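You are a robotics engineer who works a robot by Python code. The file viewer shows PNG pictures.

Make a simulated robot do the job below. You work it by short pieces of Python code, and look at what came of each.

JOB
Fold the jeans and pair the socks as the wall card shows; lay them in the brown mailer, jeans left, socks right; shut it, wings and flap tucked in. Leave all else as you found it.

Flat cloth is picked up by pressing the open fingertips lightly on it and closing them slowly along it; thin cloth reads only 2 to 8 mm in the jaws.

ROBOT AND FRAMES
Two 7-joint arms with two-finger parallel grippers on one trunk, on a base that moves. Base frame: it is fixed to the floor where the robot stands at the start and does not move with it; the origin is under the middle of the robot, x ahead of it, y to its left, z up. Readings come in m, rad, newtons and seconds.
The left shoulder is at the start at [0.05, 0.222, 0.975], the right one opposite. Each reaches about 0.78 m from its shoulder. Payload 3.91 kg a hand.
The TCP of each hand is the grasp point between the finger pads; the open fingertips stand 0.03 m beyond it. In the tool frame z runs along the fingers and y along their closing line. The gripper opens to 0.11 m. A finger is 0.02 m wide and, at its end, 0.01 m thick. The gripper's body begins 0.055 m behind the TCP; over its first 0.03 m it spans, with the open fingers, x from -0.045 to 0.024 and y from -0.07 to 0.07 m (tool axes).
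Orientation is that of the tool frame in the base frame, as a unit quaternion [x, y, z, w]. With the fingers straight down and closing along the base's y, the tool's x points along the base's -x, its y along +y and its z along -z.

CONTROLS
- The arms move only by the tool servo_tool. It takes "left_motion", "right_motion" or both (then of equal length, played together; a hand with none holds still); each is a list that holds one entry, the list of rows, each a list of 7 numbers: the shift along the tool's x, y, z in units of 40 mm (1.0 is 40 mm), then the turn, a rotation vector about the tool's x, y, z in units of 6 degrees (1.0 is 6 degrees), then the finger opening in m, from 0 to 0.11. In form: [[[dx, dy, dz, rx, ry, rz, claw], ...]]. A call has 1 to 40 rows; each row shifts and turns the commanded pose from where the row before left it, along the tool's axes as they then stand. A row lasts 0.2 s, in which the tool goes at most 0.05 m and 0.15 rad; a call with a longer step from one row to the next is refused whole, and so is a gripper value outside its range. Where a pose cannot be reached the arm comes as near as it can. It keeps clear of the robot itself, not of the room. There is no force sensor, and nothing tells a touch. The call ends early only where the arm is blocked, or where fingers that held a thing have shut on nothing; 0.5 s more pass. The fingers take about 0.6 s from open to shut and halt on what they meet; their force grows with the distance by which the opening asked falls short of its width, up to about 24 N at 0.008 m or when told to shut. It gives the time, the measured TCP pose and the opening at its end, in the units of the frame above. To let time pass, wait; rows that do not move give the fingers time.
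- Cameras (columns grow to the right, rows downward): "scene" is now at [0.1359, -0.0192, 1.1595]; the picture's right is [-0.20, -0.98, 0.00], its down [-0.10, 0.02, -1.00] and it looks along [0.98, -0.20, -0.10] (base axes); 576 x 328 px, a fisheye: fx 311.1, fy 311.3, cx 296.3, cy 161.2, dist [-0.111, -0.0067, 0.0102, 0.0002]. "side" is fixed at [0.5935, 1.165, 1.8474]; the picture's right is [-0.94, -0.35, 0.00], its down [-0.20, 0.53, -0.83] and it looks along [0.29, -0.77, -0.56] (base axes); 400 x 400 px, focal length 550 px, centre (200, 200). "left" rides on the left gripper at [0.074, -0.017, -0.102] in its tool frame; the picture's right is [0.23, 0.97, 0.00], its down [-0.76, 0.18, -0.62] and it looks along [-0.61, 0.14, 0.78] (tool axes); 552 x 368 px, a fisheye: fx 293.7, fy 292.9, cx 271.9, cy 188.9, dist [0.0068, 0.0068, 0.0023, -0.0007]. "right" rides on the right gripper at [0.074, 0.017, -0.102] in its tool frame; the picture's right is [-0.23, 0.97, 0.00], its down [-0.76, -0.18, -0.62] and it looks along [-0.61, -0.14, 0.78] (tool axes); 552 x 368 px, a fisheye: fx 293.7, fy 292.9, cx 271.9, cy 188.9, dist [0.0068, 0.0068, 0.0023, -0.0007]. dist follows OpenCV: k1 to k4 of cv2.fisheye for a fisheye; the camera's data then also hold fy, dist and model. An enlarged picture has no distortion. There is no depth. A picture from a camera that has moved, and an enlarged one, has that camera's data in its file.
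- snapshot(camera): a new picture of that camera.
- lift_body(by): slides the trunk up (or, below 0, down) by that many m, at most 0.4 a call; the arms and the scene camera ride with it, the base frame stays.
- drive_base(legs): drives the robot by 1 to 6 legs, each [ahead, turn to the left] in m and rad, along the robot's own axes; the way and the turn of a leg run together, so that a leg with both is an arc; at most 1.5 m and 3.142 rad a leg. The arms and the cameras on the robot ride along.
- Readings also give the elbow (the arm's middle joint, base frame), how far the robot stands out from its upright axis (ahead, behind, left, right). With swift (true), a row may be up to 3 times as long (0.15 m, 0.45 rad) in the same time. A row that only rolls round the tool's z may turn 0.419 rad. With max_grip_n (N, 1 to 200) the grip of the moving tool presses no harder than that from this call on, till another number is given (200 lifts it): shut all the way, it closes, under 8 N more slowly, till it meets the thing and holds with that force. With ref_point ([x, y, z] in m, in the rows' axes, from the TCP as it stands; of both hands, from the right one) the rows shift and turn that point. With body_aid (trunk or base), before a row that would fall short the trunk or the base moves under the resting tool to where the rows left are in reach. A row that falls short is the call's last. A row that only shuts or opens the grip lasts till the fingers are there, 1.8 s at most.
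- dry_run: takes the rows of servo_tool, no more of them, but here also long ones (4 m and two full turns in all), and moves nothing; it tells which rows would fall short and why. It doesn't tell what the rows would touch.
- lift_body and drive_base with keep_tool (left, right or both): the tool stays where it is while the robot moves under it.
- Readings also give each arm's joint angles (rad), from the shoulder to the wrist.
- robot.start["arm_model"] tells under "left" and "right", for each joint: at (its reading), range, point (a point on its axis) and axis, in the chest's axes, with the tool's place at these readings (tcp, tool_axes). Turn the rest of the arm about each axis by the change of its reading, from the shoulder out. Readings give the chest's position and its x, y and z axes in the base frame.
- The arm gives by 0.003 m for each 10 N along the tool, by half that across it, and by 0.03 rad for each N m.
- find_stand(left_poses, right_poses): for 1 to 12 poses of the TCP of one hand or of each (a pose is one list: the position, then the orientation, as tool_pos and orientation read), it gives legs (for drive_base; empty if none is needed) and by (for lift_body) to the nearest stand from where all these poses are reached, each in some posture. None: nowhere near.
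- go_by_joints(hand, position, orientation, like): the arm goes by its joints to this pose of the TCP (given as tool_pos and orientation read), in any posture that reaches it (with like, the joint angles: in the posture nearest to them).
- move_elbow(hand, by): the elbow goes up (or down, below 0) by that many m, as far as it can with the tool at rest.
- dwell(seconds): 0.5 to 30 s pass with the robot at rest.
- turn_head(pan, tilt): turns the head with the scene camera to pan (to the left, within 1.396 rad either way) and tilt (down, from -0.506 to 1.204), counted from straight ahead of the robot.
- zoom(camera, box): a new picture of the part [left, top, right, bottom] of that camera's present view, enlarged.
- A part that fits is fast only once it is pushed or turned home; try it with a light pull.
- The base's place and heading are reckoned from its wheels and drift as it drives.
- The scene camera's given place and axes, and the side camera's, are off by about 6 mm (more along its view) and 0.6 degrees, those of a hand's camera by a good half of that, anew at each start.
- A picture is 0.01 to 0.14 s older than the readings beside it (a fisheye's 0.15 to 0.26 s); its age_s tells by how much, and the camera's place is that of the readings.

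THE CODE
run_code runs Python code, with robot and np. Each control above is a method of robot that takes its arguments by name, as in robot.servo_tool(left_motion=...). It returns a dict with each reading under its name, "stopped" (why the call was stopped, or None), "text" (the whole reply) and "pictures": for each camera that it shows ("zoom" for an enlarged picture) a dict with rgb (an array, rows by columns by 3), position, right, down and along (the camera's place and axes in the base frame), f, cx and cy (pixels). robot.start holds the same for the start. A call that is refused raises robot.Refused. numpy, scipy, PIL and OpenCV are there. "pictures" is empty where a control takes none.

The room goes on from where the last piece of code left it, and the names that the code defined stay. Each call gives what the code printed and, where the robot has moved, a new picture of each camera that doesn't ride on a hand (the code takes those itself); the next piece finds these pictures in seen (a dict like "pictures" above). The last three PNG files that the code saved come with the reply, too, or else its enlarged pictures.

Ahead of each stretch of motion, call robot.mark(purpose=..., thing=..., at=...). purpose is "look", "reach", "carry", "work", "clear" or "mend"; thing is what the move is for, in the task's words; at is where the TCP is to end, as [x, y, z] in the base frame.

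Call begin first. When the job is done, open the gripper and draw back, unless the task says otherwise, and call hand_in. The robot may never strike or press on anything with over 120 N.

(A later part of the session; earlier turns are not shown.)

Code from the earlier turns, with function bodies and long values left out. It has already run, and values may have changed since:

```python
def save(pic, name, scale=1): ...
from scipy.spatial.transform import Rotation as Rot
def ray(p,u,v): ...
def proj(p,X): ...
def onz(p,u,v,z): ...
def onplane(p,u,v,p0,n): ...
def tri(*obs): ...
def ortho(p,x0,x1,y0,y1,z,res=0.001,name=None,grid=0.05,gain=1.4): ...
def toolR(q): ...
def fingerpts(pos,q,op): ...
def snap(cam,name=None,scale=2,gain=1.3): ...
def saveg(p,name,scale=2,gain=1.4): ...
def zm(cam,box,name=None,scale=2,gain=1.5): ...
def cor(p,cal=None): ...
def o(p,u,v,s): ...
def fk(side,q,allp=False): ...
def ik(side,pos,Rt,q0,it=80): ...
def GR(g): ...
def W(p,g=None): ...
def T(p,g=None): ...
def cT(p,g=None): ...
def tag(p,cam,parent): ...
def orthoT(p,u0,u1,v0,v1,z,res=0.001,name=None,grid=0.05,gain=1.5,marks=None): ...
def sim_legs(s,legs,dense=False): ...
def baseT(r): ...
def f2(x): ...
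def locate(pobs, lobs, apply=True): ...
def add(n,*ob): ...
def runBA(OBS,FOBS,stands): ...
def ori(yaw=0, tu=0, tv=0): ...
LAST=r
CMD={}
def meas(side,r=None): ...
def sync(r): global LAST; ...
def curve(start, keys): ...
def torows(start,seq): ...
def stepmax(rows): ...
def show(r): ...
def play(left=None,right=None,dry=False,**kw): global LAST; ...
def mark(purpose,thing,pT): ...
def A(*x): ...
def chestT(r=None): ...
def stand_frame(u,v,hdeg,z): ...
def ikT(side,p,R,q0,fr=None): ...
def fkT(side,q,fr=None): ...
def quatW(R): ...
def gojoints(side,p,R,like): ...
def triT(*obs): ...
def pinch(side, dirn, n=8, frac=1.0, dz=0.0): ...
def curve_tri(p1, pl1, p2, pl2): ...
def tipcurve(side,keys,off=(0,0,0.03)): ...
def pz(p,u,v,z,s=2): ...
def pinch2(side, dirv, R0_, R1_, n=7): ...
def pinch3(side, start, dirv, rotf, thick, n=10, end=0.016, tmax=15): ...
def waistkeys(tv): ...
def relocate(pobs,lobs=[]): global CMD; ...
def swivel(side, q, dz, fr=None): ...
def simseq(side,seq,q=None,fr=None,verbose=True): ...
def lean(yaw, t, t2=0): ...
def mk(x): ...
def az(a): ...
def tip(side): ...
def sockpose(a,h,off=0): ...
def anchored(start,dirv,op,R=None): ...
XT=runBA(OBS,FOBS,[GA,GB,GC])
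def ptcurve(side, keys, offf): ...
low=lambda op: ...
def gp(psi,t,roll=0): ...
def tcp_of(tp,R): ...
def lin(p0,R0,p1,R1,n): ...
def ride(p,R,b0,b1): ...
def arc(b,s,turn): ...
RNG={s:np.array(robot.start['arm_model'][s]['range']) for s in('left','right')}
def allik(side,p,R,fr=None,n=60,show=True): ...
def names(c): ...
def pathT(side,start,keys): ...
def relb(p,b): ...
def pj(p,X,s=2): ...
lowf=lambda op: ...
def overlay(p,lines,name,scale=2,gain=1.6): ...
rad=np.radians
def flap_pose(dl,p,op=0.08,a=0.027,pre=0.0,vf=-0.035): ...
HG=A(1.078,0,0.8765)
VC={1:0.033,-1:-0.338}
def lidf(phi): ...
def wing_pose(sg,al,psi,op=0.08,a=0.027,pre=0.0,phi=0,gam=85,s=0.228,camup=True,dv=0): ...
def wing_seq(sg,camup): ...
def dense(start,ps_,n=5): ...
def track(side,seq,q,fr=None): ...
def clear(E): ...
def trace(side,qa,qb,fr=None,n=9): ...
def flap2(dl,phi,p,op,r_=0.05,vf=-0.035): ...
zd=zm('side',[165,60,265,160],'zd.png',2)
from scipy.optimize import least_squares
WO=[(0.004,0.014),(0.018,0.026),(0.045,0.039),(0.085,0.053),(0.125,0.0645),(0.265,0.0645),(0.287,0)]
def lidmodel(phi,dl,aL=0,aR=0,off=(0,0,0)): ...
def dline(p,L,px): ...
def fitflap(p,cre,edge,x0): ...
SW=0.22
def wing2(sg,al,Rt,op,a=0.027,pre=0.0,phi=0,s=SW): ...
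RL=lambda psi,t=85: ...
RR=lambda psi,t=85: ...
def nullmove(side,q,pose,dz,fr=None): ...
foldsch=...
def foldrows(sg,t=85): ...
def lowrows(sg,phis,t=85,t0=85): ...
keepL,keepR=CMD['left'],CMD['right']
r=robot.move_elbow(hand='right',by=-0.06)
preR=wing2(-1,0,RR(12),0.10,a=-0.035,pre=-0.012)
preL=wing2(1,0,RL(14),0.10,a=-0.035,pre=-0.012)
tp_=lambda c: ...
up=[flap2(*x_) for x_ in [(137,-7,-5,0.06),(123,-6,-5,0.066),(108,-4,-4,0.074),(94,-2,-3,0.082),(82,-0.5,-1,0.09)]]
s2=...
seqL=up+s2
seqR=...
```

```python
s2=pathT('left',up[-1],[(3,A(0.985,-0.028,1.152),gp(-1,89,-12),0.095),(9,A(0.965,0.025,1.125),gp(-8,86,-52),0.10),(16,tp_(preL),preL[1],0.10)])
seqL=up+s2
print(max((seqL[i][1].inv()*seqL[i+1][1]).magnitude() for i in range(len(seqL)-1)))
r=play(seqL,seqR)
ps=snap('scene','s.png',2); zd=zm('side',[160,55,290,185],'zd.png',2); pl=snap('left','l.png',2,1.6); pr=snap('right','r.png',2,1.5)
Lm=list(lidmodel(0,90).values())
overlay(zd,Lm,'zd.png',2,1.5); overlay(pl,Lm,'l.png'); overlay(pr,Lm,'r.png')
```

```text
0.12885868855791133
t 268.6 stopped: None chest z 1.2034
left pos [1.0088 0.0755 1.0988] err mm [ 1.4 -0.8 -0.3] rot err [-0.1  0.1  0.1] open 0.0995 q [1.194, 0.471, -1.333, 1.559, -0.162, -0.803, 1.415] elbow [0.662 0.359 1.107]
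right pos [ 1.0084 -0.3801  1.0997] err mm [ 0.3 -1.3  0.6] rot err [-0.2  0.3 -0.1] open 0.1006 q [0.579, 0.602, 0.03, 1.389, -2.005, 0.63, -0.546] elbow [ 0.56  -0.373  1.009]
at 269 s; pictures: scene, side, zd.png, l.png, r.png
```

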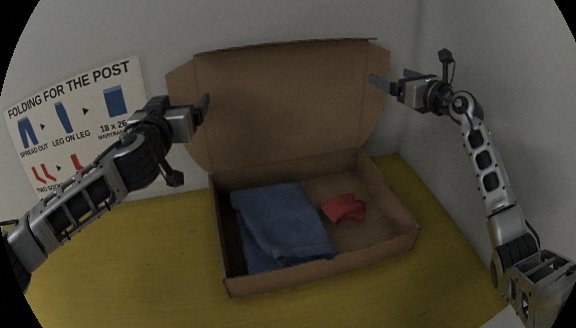

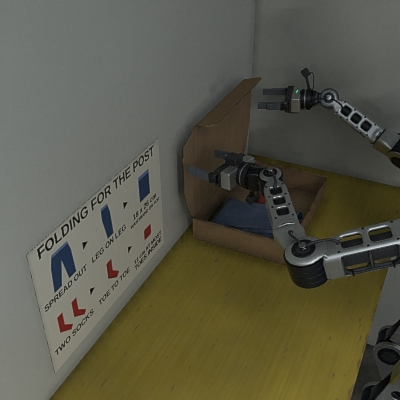

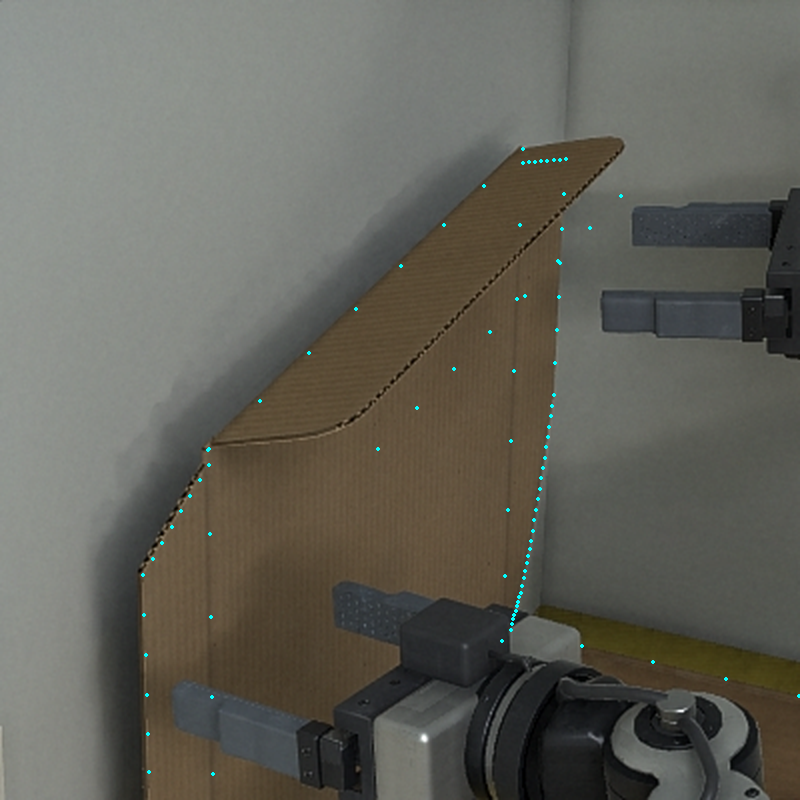

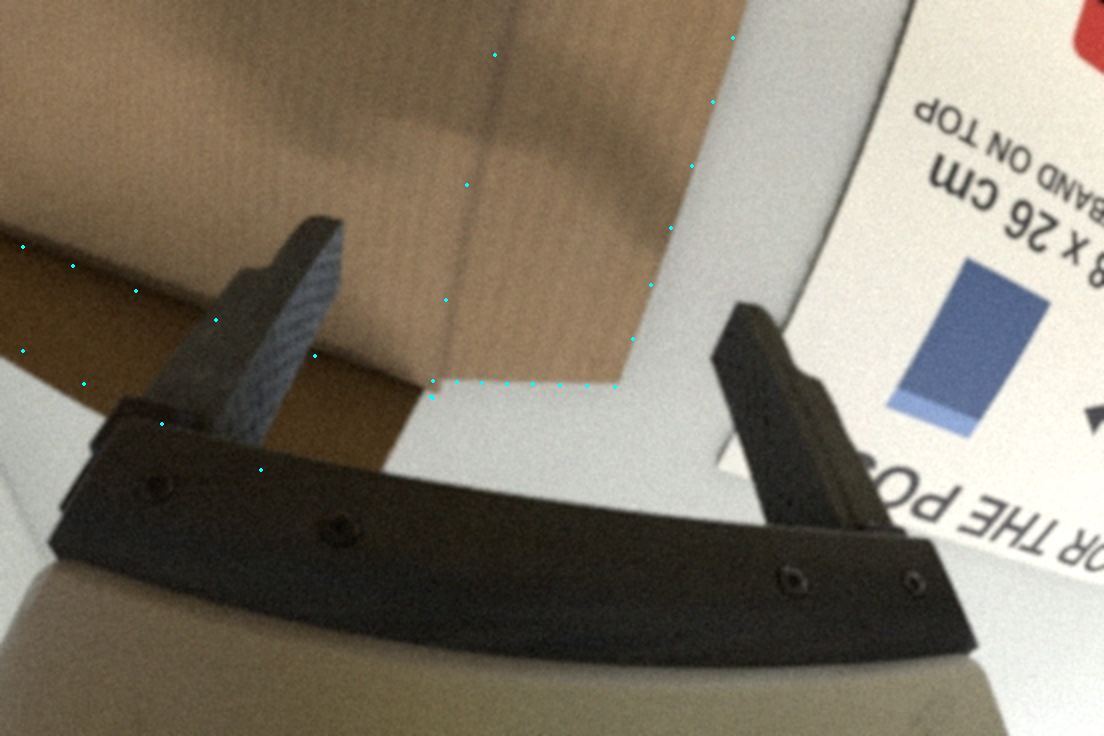

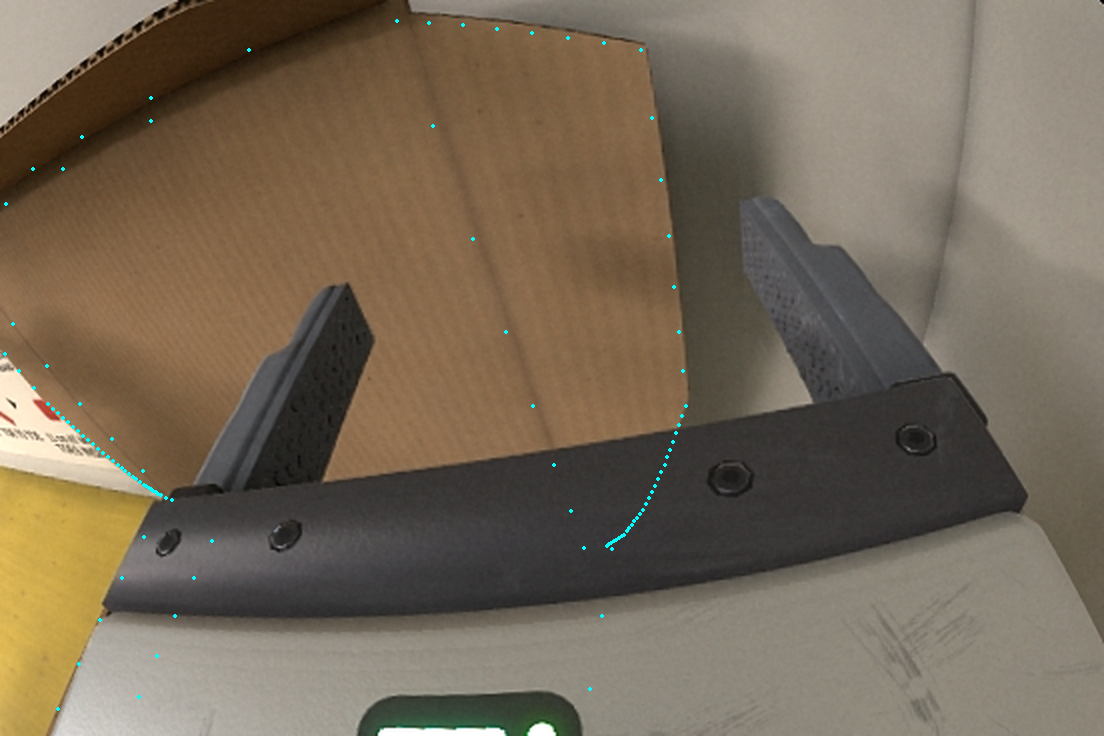

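```python
def appr(sg):
    Rf_=RL if sg>0 else RR
    return [wing2(sg,0,Rf_(ps_),op_,a=a_,pre=pre_) for ps_,op_,a_,pre_ in [(15,0.099,-0.022,-0.012),(17,0.096,0.0,-0.011),(19,0.092,0.018,-0.009),(19.5,0.087,0.026,-0.005),(19,0.082,0.027,-0.001)]]
fl,frr=foldrows(1),foldrows(-1)
seqL=appr(1)+fl[1:7]; seqR=appr(-1)+frr[1:7]
for s_ in seqR: print((s_[0]+s_[1].apply([0,s_[2]/2,0.03])).round(4),(s_[0]+s_[1].apply([0,-s_[2]/2,0.03])).round(4))
for side,sq in(('left',seqL),('right',seqR)):
    Q,E,er,Wr=track(side,sq,np.array(LAST[side+'_joint angles'])); print(side,np.round(clear(E),3),er.max(),Wr[:,1].min())
mark('work','wings',tuple(fl[-1][0]))
r=play(seqL,seqR)
ps=snap('scene','s.png',2); zd=zm('side',[160,55,330,275],'zd.png',2); pr=snap('right','r.png',2,1.5)
overlay(ps,list(lidmodel(0,74,45,45).values()),'s.png')
```

```text
[ 1.0614 -0.4198  1.0965] [ 1.0357 -0.3242  1.0965]
[ 1.0827 -0.413   1.0965] [ 1.0546 -0.3212  1.0965]
[ 1.0994 -0.4051  1.0965] [ 1.0695 -0.3182  1.0965]
[ 1.1057 -0.3985  1.0965] [ 1.0766 -0.3165  1.0965]
[ 1.1054 -0.3947  1.0965] [ 1.0787 -0.3171  1.0965]
[ 1.1001 -0.3922  1.0965] [ 1.0753 -0.3161  1.0965]
[ 1.0951 -0.3935  1.0965] [ 1.0758 -0.3158  1.0965]
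[ 1.0889 -0.3936  1.0965] [ 1.0736 -0.315   1.0965]
[ 1.0793 -0.3904  1.0965] [ 1.064  -0.3119  1.0965]
[ 1.0693 -0.3852  1.0965] [ 1.054  -0.3067  1.0965]
[ 1.0594 -0.3771  1.0965] [ 1.0428 -0.2988  1.0965]
left [0.741 0.228] 0.00014466785570490623 0.054596687247852896
right [0.072 0.133] 0.0001912219095860754 -0.4328208449976449
t 271.5 stopped: None chest z 1.2033
left pos [1.0287 0.0409 1.1003] err mm [1.8 2.8 1.2] rot err [-0.1 -0.   0.2] open 0.081 q [1.199, 0.251, -1.309, 1.367, -0.227, -0.977, 1.417] elbow [0.68  0.297 1.102]
right pos [ 1.0219 -0.3496  1.1001] err mm [ 0.  -5.4  1. ] rot err [ 0.1  0.1 -0.7] open 0.0818 q [0.614, 0.562, -0.045, 1.401, -2.147, 0.586, -0.41] elbow [ 0.57  -0.362  1.009]
at 272 s; pictures: scene, side, zd.png, r.png, s.png
```

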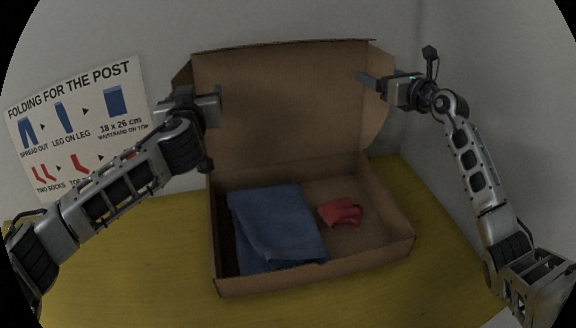

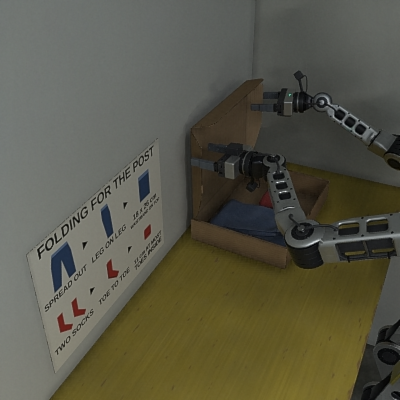

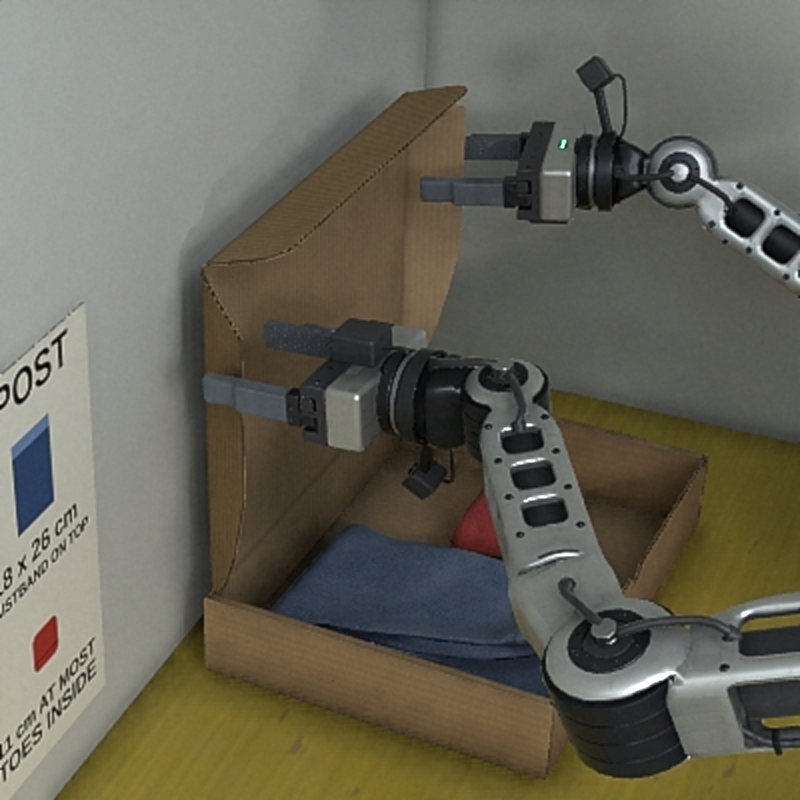

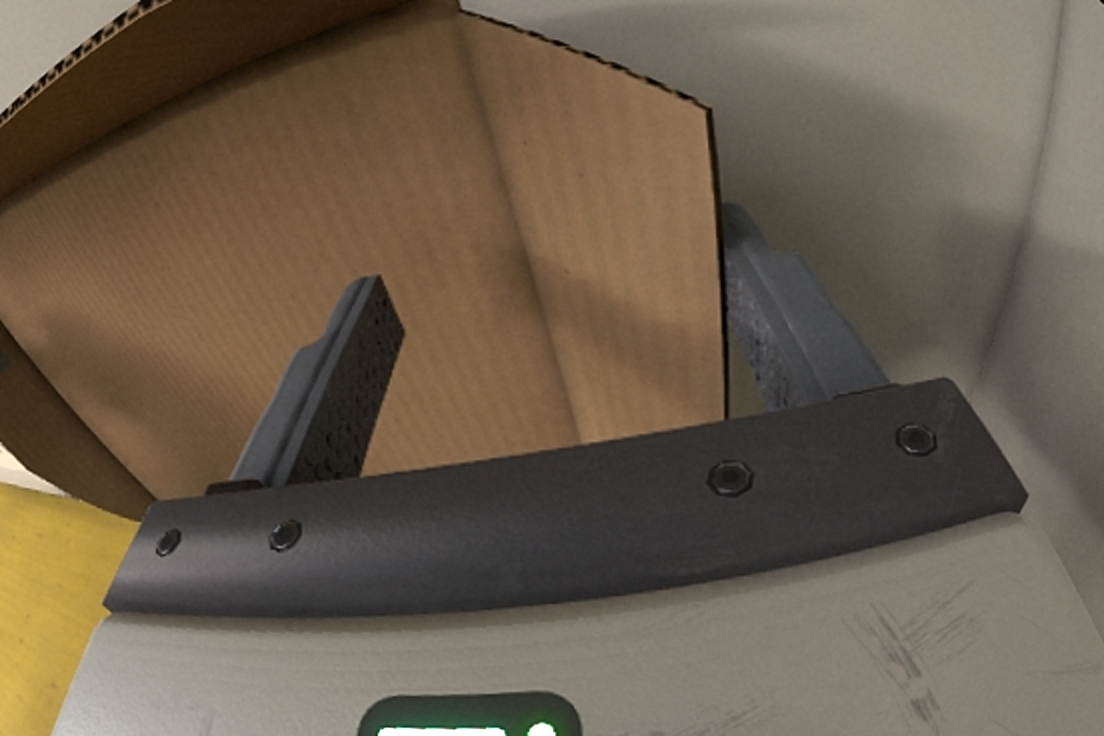

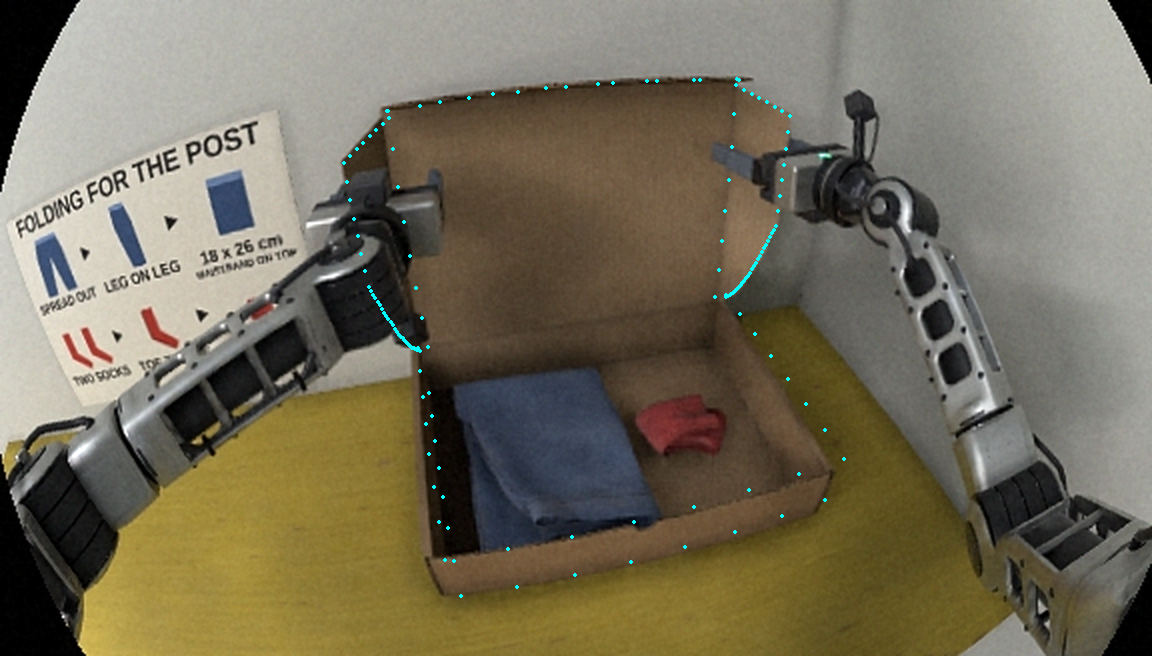

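```python
za=zm('scene',[195,160,305,305],'za.png',2,1.9)
zb=zm('scene',[335,135,435,265],'zb.png',2,1.9)
pl=snap('left','l.png',2,1.7)
```

```text
at 272 s; pictures: za.png, zb.png, l.png
```

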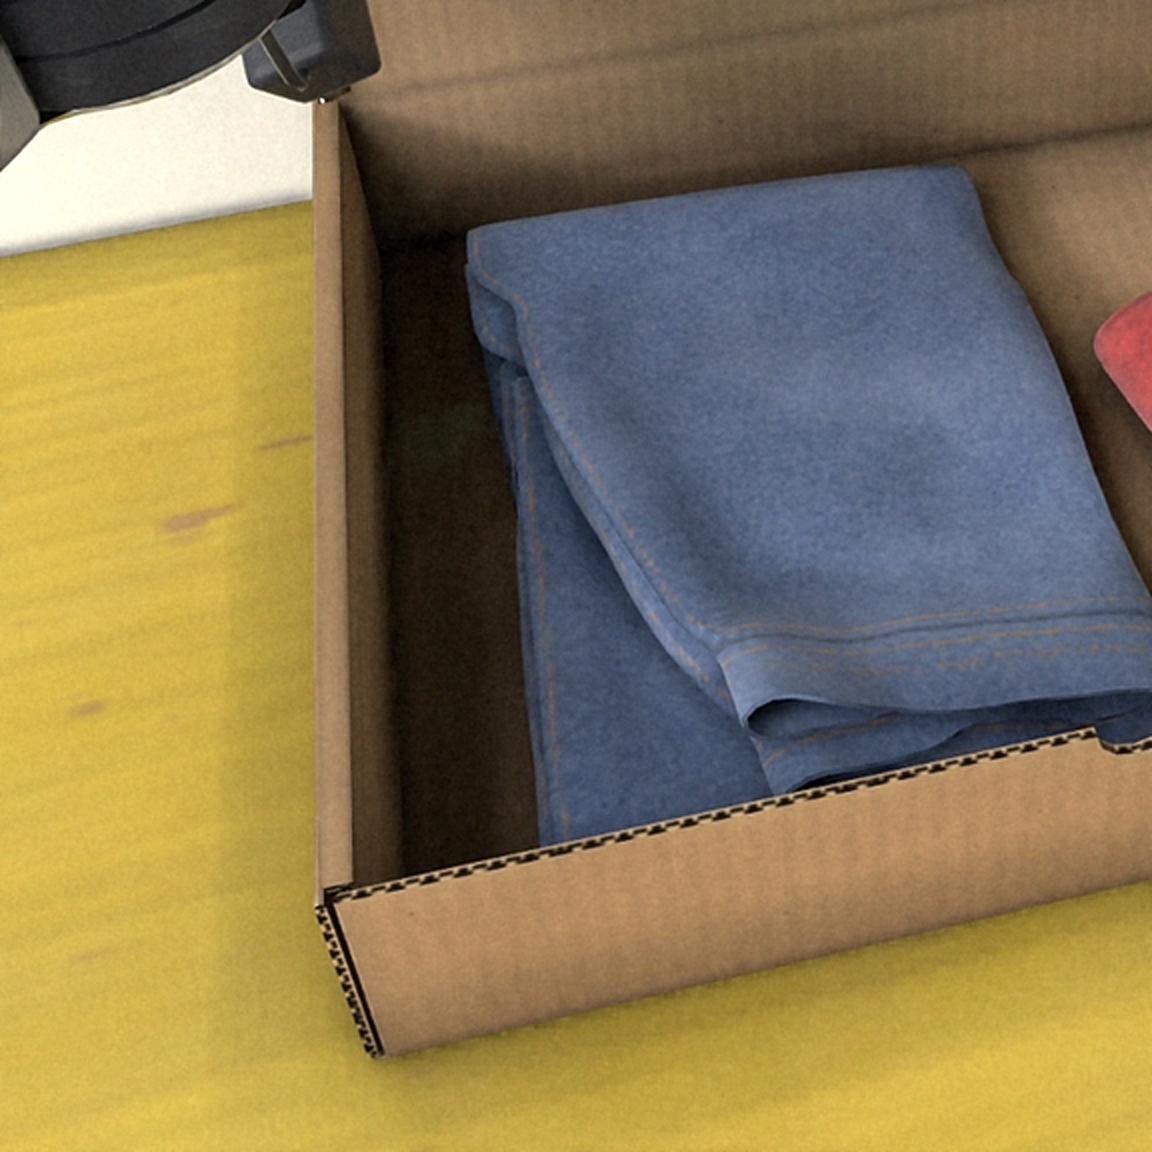

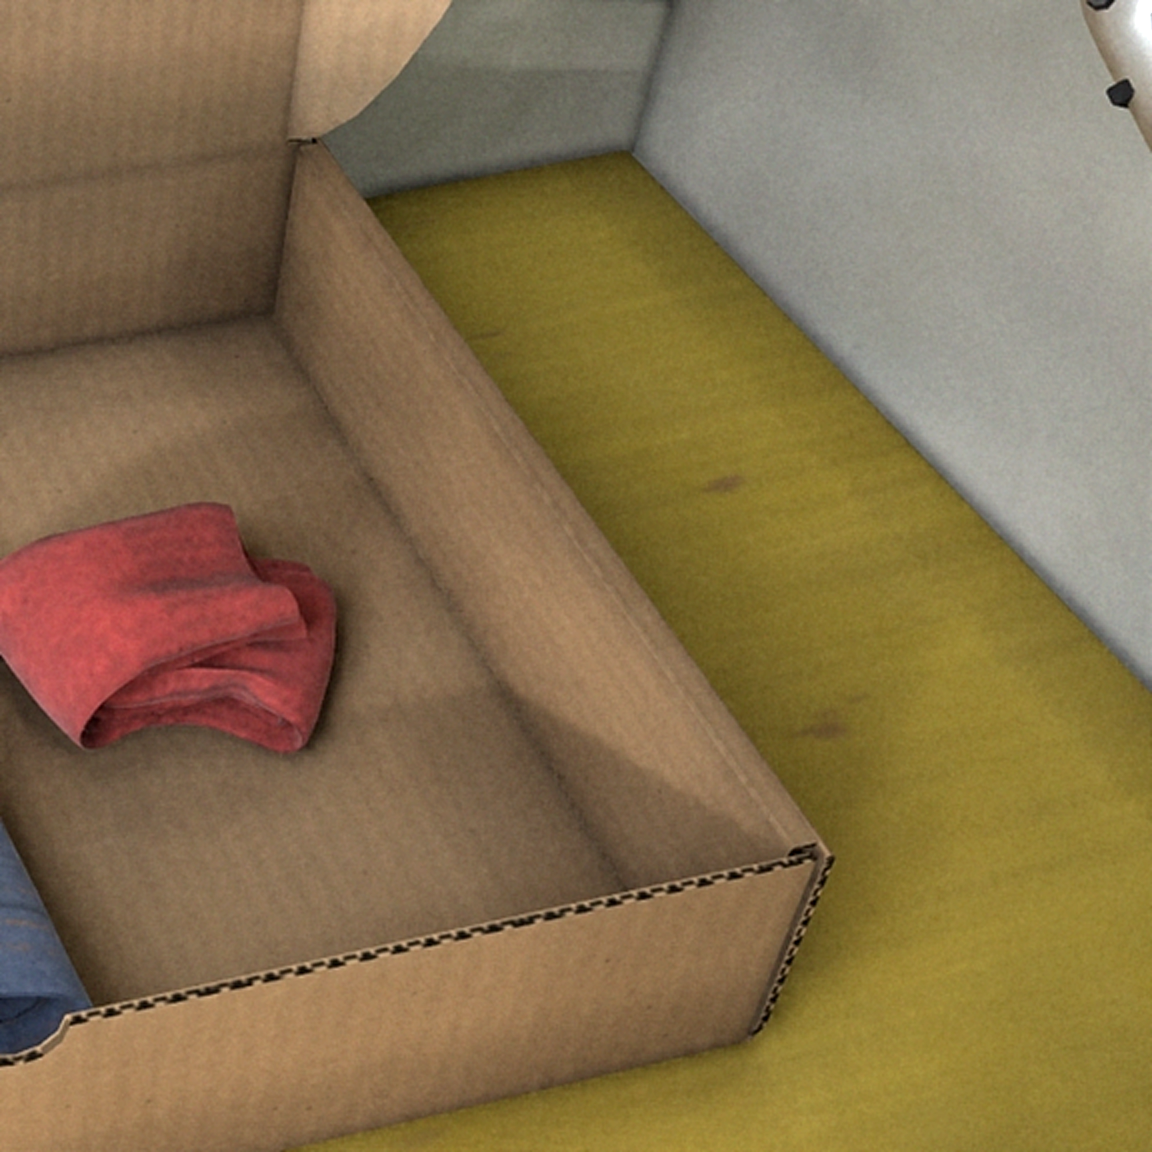

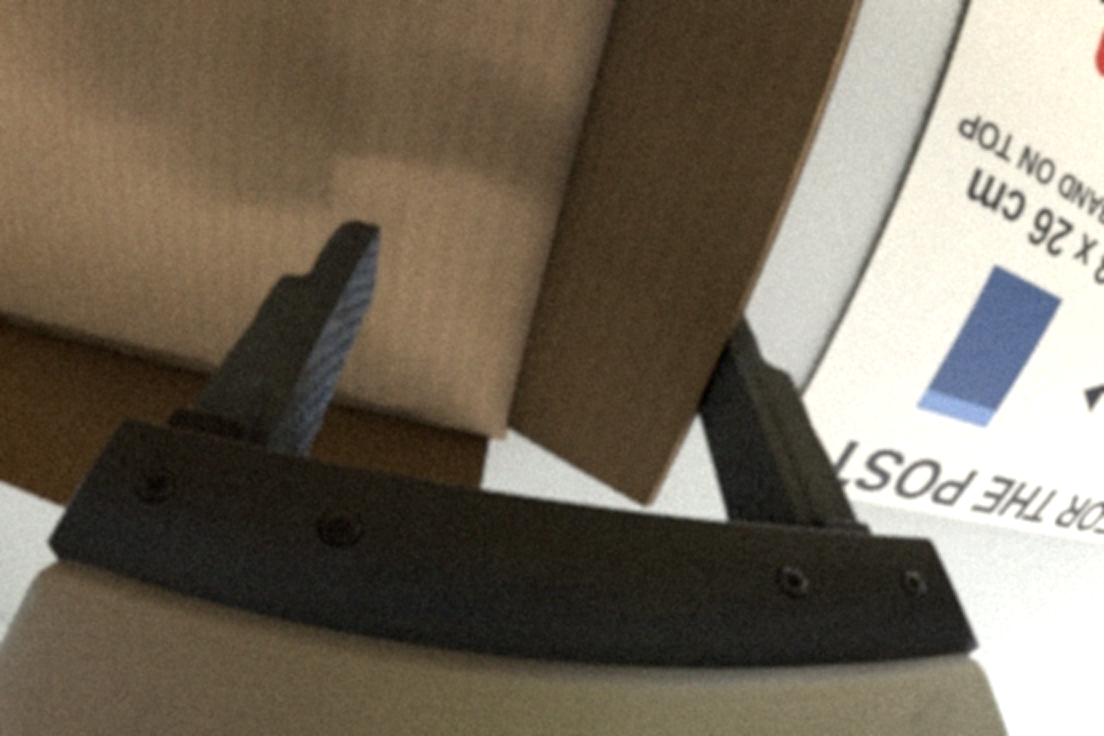

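```python
def boxpt(name,x):
    du,dv,th,phi,aL,aR,dl=x; es,en=lidf(phi)
    P=lambda s,v:HG+s*es+A(0,v,0)
    w=lambda sg,al:np.cos(rad(al))*A(0,sg,0)+np.sin(rad(al))*en
    X={'FLtop':A(0.7795,0.046,0.8754),'FLbot':A(0.7791,0.0445,0.8032),'BLtop':XT['BLtop'],'FRtop':XT['FRtop'],'FRbot':A(0.7795,-0.3545,0.803),'BRbotin':XT['BRbotin'],
       'Lcr':P(0.2935,0.034),'Rcr':P(0.2935,-0.339),'Lw':P(0.265,0.034)+0.0645*w(1,aL),'Rw':P(0.265,-0.339)+0.0645*w(-1,aR)}[name]
    c=A(0.93,-0.155,0); return Rot.from_euler('z',th,degrees=True).apply(X-c)+c+A(du,dv,0)
def fitbox(obs,x0,free=(0,1,2,3,4,5)):
    x0=np.array(x0,float); free=list(free)
    def f_(y):
        x=x0.copy(); x[free]=y; out=[]
        for p_,n,px,py in obs:
            c_=cT(p_); X=boxpt(n,x); d=np.linalg.norm(X-np.array(c_['position']))
            out+=list((proj(c_,X[None])[0]-A(px,py)/2)/c_['f']*d*1000)
        return out
    s=least_squares(f_,x0[free]); x=x0.copy(); x[free]=s.x; print(x.round(4),'res mm',s.fun.round(1)); return x
obs=[(za,'FLtop',316,906),(za,'FLbot',374,1058),(za,'BLtop',313,101),(zb,'FRtop',834,858),(zb,'FRbot',756,1036),(zb,'BRbotin',274,315),
     (pl,'Lcr',506,436),(pl,'Lw',652,503),(pr,'Rw',709,106),(zd,'Lcr',204,267),(zd,'Rcr',408,93),(zd,'Lw',243,340),(ps,'Rw',791,117),(ps,'Lw',343,162)]
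xb=fitbox(obs,[0,0.01,-3,0,50,40,74])
for side in('left','right'):
    p_,R_,op_=meas(side); print(side,(p_+R_.apply([0,op_/2,0.03])).round(4),(p_+R_.apply([0,-op_/2,0.03])).round(4))
print(boxpt('Lw',xb),boxpt('Rw',xb),boxpt('Lcr',xb),boxpt('Rcr',xb))
```

```text
[-0.0053  0.0124 -2.302  -0.8481 53.8481 29.7838 74.    ] res mm [-0.8 -1.  -0.3 -0.8  0.6 -0.7  0.3  0.2  1.8  0.6  0.1 -0.4 -1.   2.
 -1.1  3.2 -0.3  1.6 -1.4  1.5 -1.   0.  -1.2  0.4  0.5 -2.5 -0.9 -0.2]
left [1.0619 0.0788 1.0977] [ 1.0551 -0.002   1.0977]
right [ 1.0592 -0.3839  1.0973] [ 1.0432 -0.3037  1.0976]
[1.0336 0.0802 1.1422] [ 1.0348 -0.3872  1.1419] [1.0845 0.0401 1.17  ] [ 1.0695 -0.3326  1.17  ]
at 272 s; pictures: none, as the robot has not moved
```

```python
def moved(c_,off):
    c=A(0.93,-0.155,0); Rz=Rot.from_euler('z',off[2],degrees=True)
    return (Rz.apply(c_[0]-c)+c+A(off[0],off[1],0),Rz*c_[1],c_[2])
off=xb[:3]
seqL=[moved(wing2(1,al,RL(ps_),op_,a=0.028,pre=0.002,phi=-0.8),off) for al,ps_,op_ in [(60,2,0.072),(68,1,0.06),(77,-1,0.047),(85,-3,0.034),(91,-4.5,0.022),(95,-5.5,0.012),(96,-6,0.002),(96,-6,0.002)]]
print(CMD['left'][0]+CMD['left'][1].apply([0,0.04,0.03]),CMD['left'][0]+CMD['left'][1].apply([0,-0.04,0.03]))
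for s_ in seqL: print((s_[0]+s_[1].apply([0,s_[2]/2,0.03])).round(4),(s_[0]+s_[1].apply([0,-s_[2]/2,0.03])).round(4))
simseq('left',seqL)
r=play(seqL,None)
ps=snap('scene','s.png',2); zd=zm('side',[160,55,330,275],'zd.png',2); pl=snap('left','l.png',2,1.7)
overlay(ps,list(lidmodel(-0.8,74,96,30,off).values()),'s.png')
```

```text
[1.0602 0.0753 1.0965] [ 1.0532 -0.0044  1.0965]
[1.0572 0.0708 1.0969] [ 1.0518 -0.001   1.0969]
[1.0529 0.0634 1.0969] [1.0494 0.0035 1.0969]
[1.0493 0.055  1.097 ] [1.0482 0.008  1.097 ]
[1.0474 0.0472 1.097 ] [1.0478 0.0132 1.097 ]
[1.0468 0.0412 1.097 ] [1.0476 0.0192 1.097 ]
[1.0468 0.0372 1.097 ] [1.0474 0.0252 1.097 ]
[1.0468 0.0363 1.097 ] [1.0469 0.0343 1.097 ]
[1.0468 0.0363 1.097 ] [1.0469 0.0343 1.097 ]
left max err 0.0001 elbow vmin 0.268 elbow z 1.10..1.10 end elbow [0.683 0.27  1.097] 
   qmin [ 1.19  0.15 -1.31  1.33 -0.28 -1.18  1.42] qmax [ 1.19  0.24 -1.31  1.38 -0.23 -1.    1.43]
t 273.3 stopped: None chest z 1.2032
left pos [1.0195 0.0358 1.0992] err mm [ 2.5  2.4 -0.4] rot err [-0.  -0.2  0.5] open 0.0026 q [1.197, 0.161, -1.321, 1.328, -0.279, -1.185, 1.449] elbow [0.684 0.27  1.1  ]
right pos [ 1.022  -0.3488  1.0993] err mm [ 0.1 -4.6  0.2] rot err [ 0.1  0.  -0.8] open 0.0814 q [0.613, 0.562, -0.047, 1.401, -2.143, 0.585, -0.412] elbow [ 0.57  -0.362  1.008]
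at 273 s; pictures: scene, side, zd.png, l.png, s.png
```

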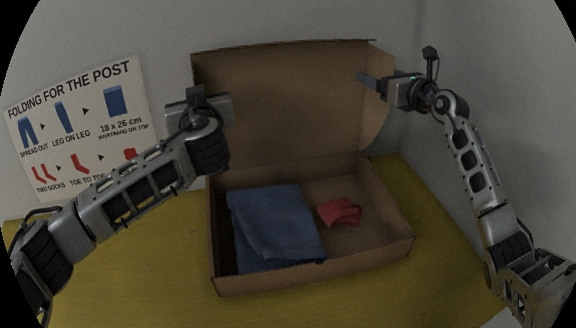

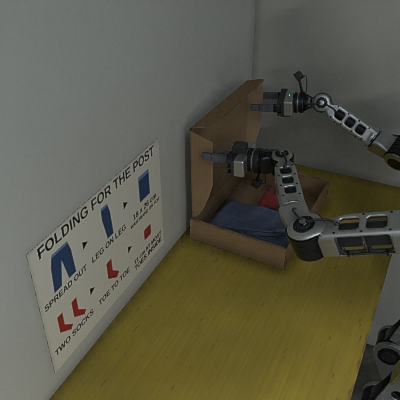

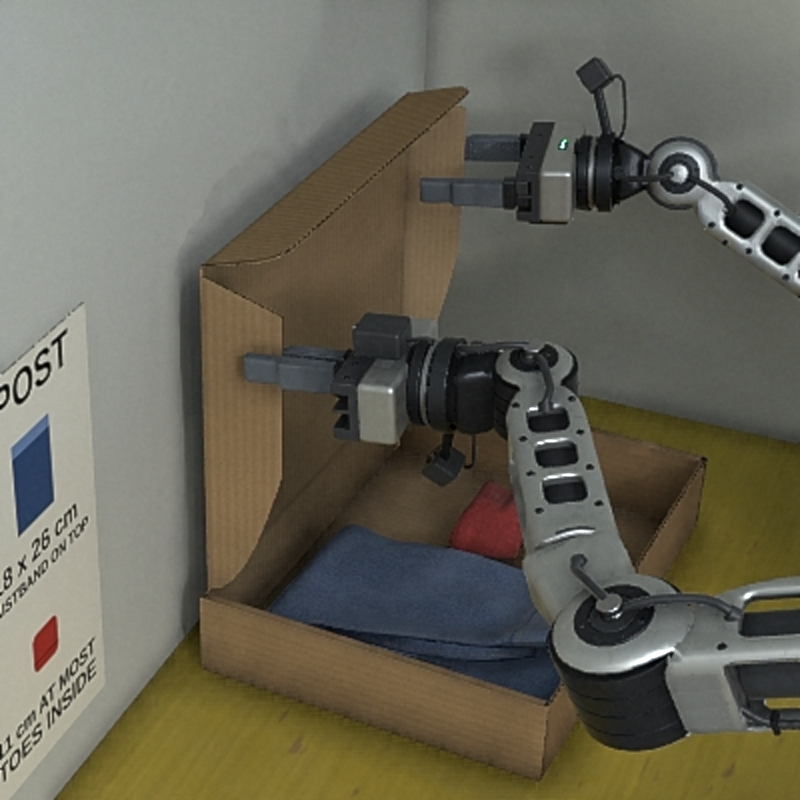

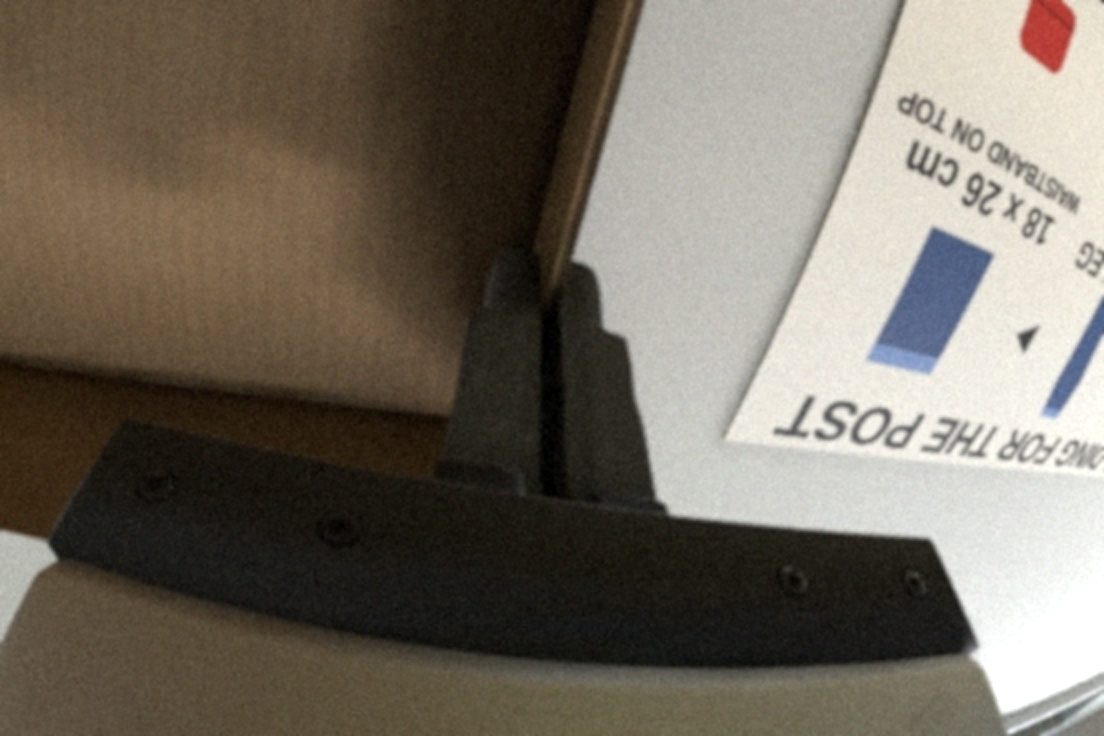

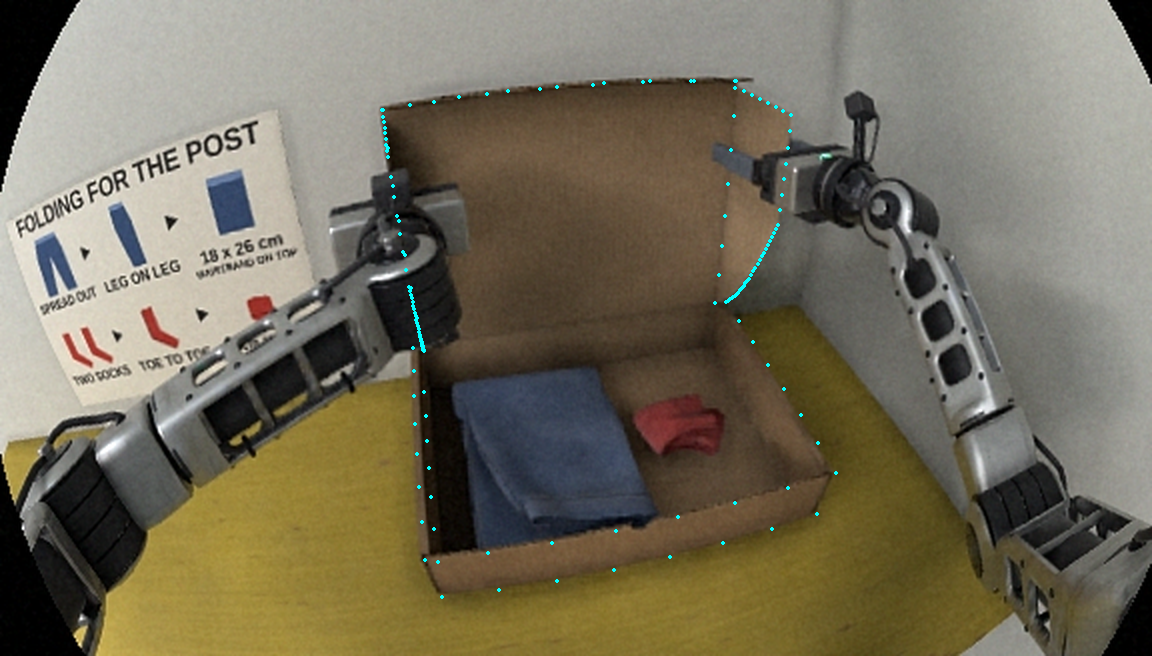

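```python
offR=A(-0.005,0.0135,-2.7)
seqL=[];seqR=[]
for al,k,ps_,op_ in [(36,0.06,12,0.08),(45,0.18,12,0.08),(55,0.32,12.5,0.077),(65,0.47,13,0.074),(75,0.62,13.5,0.071),(84,0.76,14,0.068),(91,0.88,14.5,0.064),(96,0.96,15,0.06),(98,1,15,0.06)]:
    o_=offR*(1-k)
    seqR.append(moved(wing2(-1,al,RR(ps_-o_[2]),op_,a=0.025,pre=0.005,phi=-0.8*(1-k)),o_))
    seqL.append(moved(wing2(1,96,RL(-6),0.002,a=0.028,pre=0.002,phi=-0.8*(1-k)),off*(1-k)))
for s_ in seqR: print((s_[0]+s_[1].apply([0,s_[2]/2,0.03])).round(4),(s_[0]+s_[1].apply([0,-s_[2]/2,0.03])).round(4))
Q,E,er,Wr=track('right',seqR,np.array(LAST['right_joint angles'])); print(np.round(clear(E),3),er.max())
r=play(seqL,seqR)
ps=snap('scene','s.png',2); zd=zm('side',[160,55,330,275],'zd.png',2); pr=snap('right','r.png',2,1.5)
overlay(ps,list(lidmodel(0,74,96,96).values()),'s.png')
```

```text
[ 1.0523 -0.3731  1.0966] [ 1.0357 -0.2949  1.0966]
[ 1.0463 -0.3674  1.0967] [ 1.0297 -0.2892  1.0967]
[ 1.0409 -0.3598  1.0968] [ 1.0242 -0.2846  1.0968]
[ 1.0371 -0.3512  1.0967] [ 1.0204 -0.2791  1.0967]
[ 1.0349 -0.3418  1.0967] [ 1.0183 -0.2728  1.0967]
[ 1.0351 -0.3368  1.0966] [ 1.0186 -0.2708  1.0966]
[ 1.036  -0.333   1.0966] [ 1.0199 -0.271   1.0966]
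[ 1.0368 -0.3302  1.0965] [ 1.0213 -0.2722  1.0965]
[ 1.0374 -0.3292  1.0965] [ 1.0219 -0.2712  1.0965]
[0.084 0.116] 0.0001607274676510018
t 275.4 stopped: None chest z 1.2033
left pos [1.0155 0.0282 1.0995] err mm [3.4 3.6 0.4] rot err [-0.2  0.1  0.9] open 0.0026 q [1.196, 0.112, -1.316, 1.299, -0.293, -1.248, 1.449] elbow [0.685 0.255 1.099]
right pos [ 1.0011 -0.3118  1.0996] err mm [ 0.3 -3.9  0.5] rot err [-0.1  0.3 -0.6] open 0.0607 q [0.538, 0.545, -0.044, 1.55, -2.208, 0.625, -0.328] elbow [ 0.556 -0.357  0.995]
at 276 s; pictures: scene, side, zd.png, r.png, s.png
```

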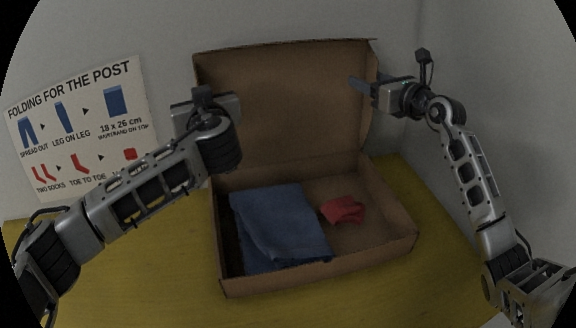

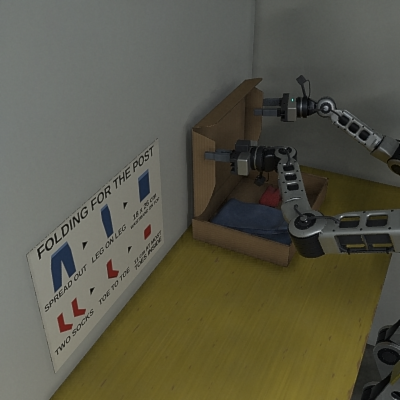

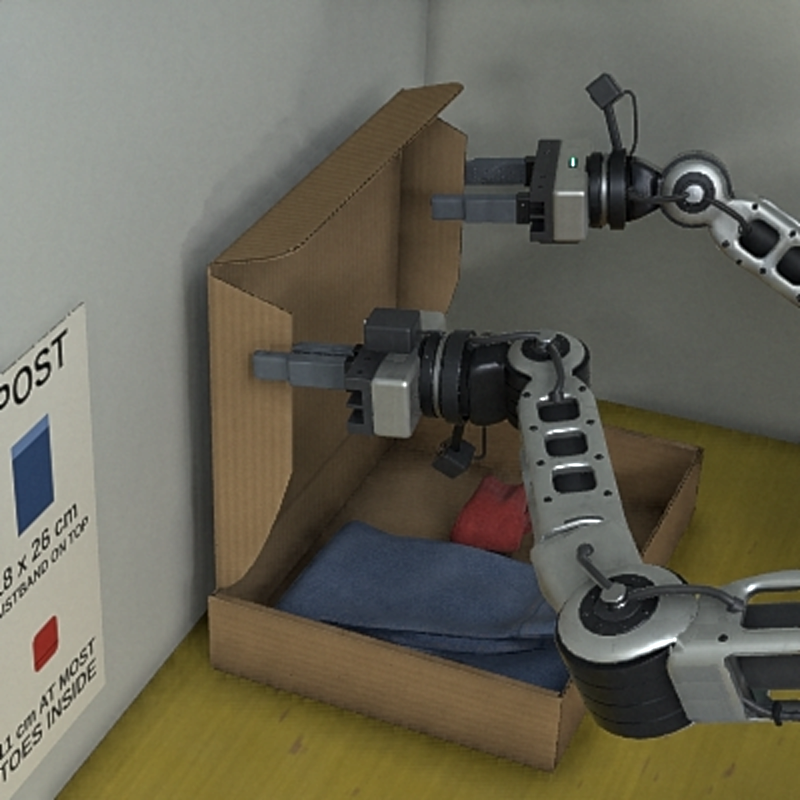

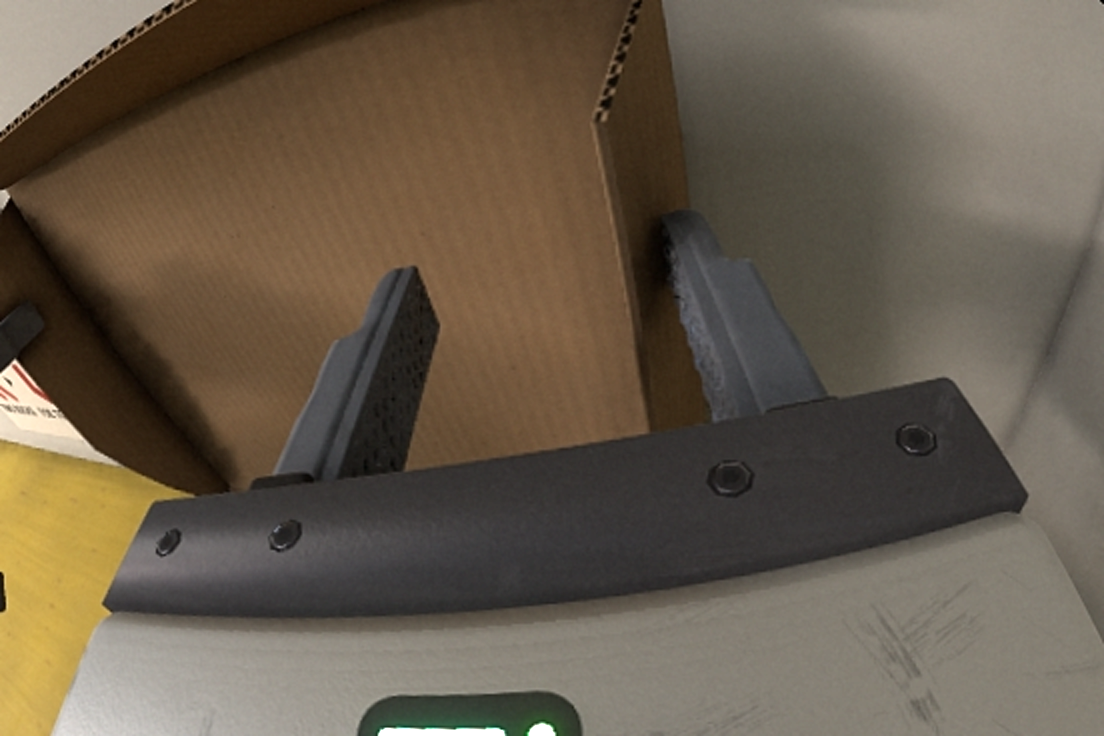

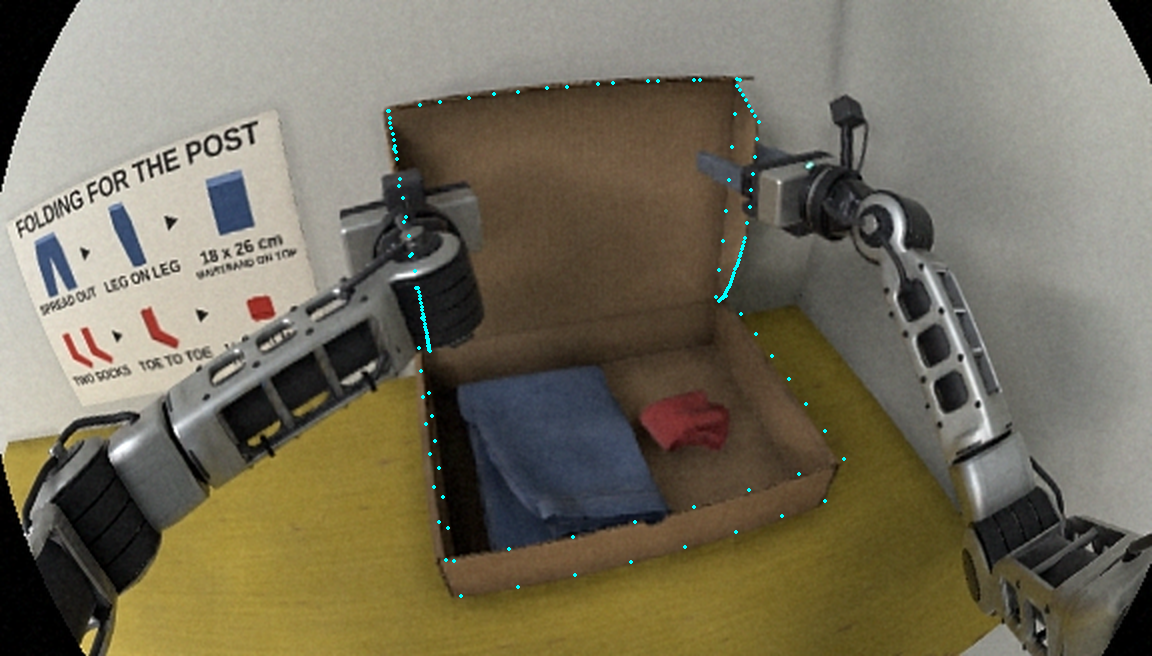

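```python
za=zm('scene',[195,160,305,305],'za.png',2,1.9)
zb=zm('scene',[335,110,435,265],'zb.png',2,1.9)
ze=zm('side',[185,170,245,230],'ze.png',2,1.6)
```

```text
at 276 s; pictures: za.png, zb.png, ze.png
```

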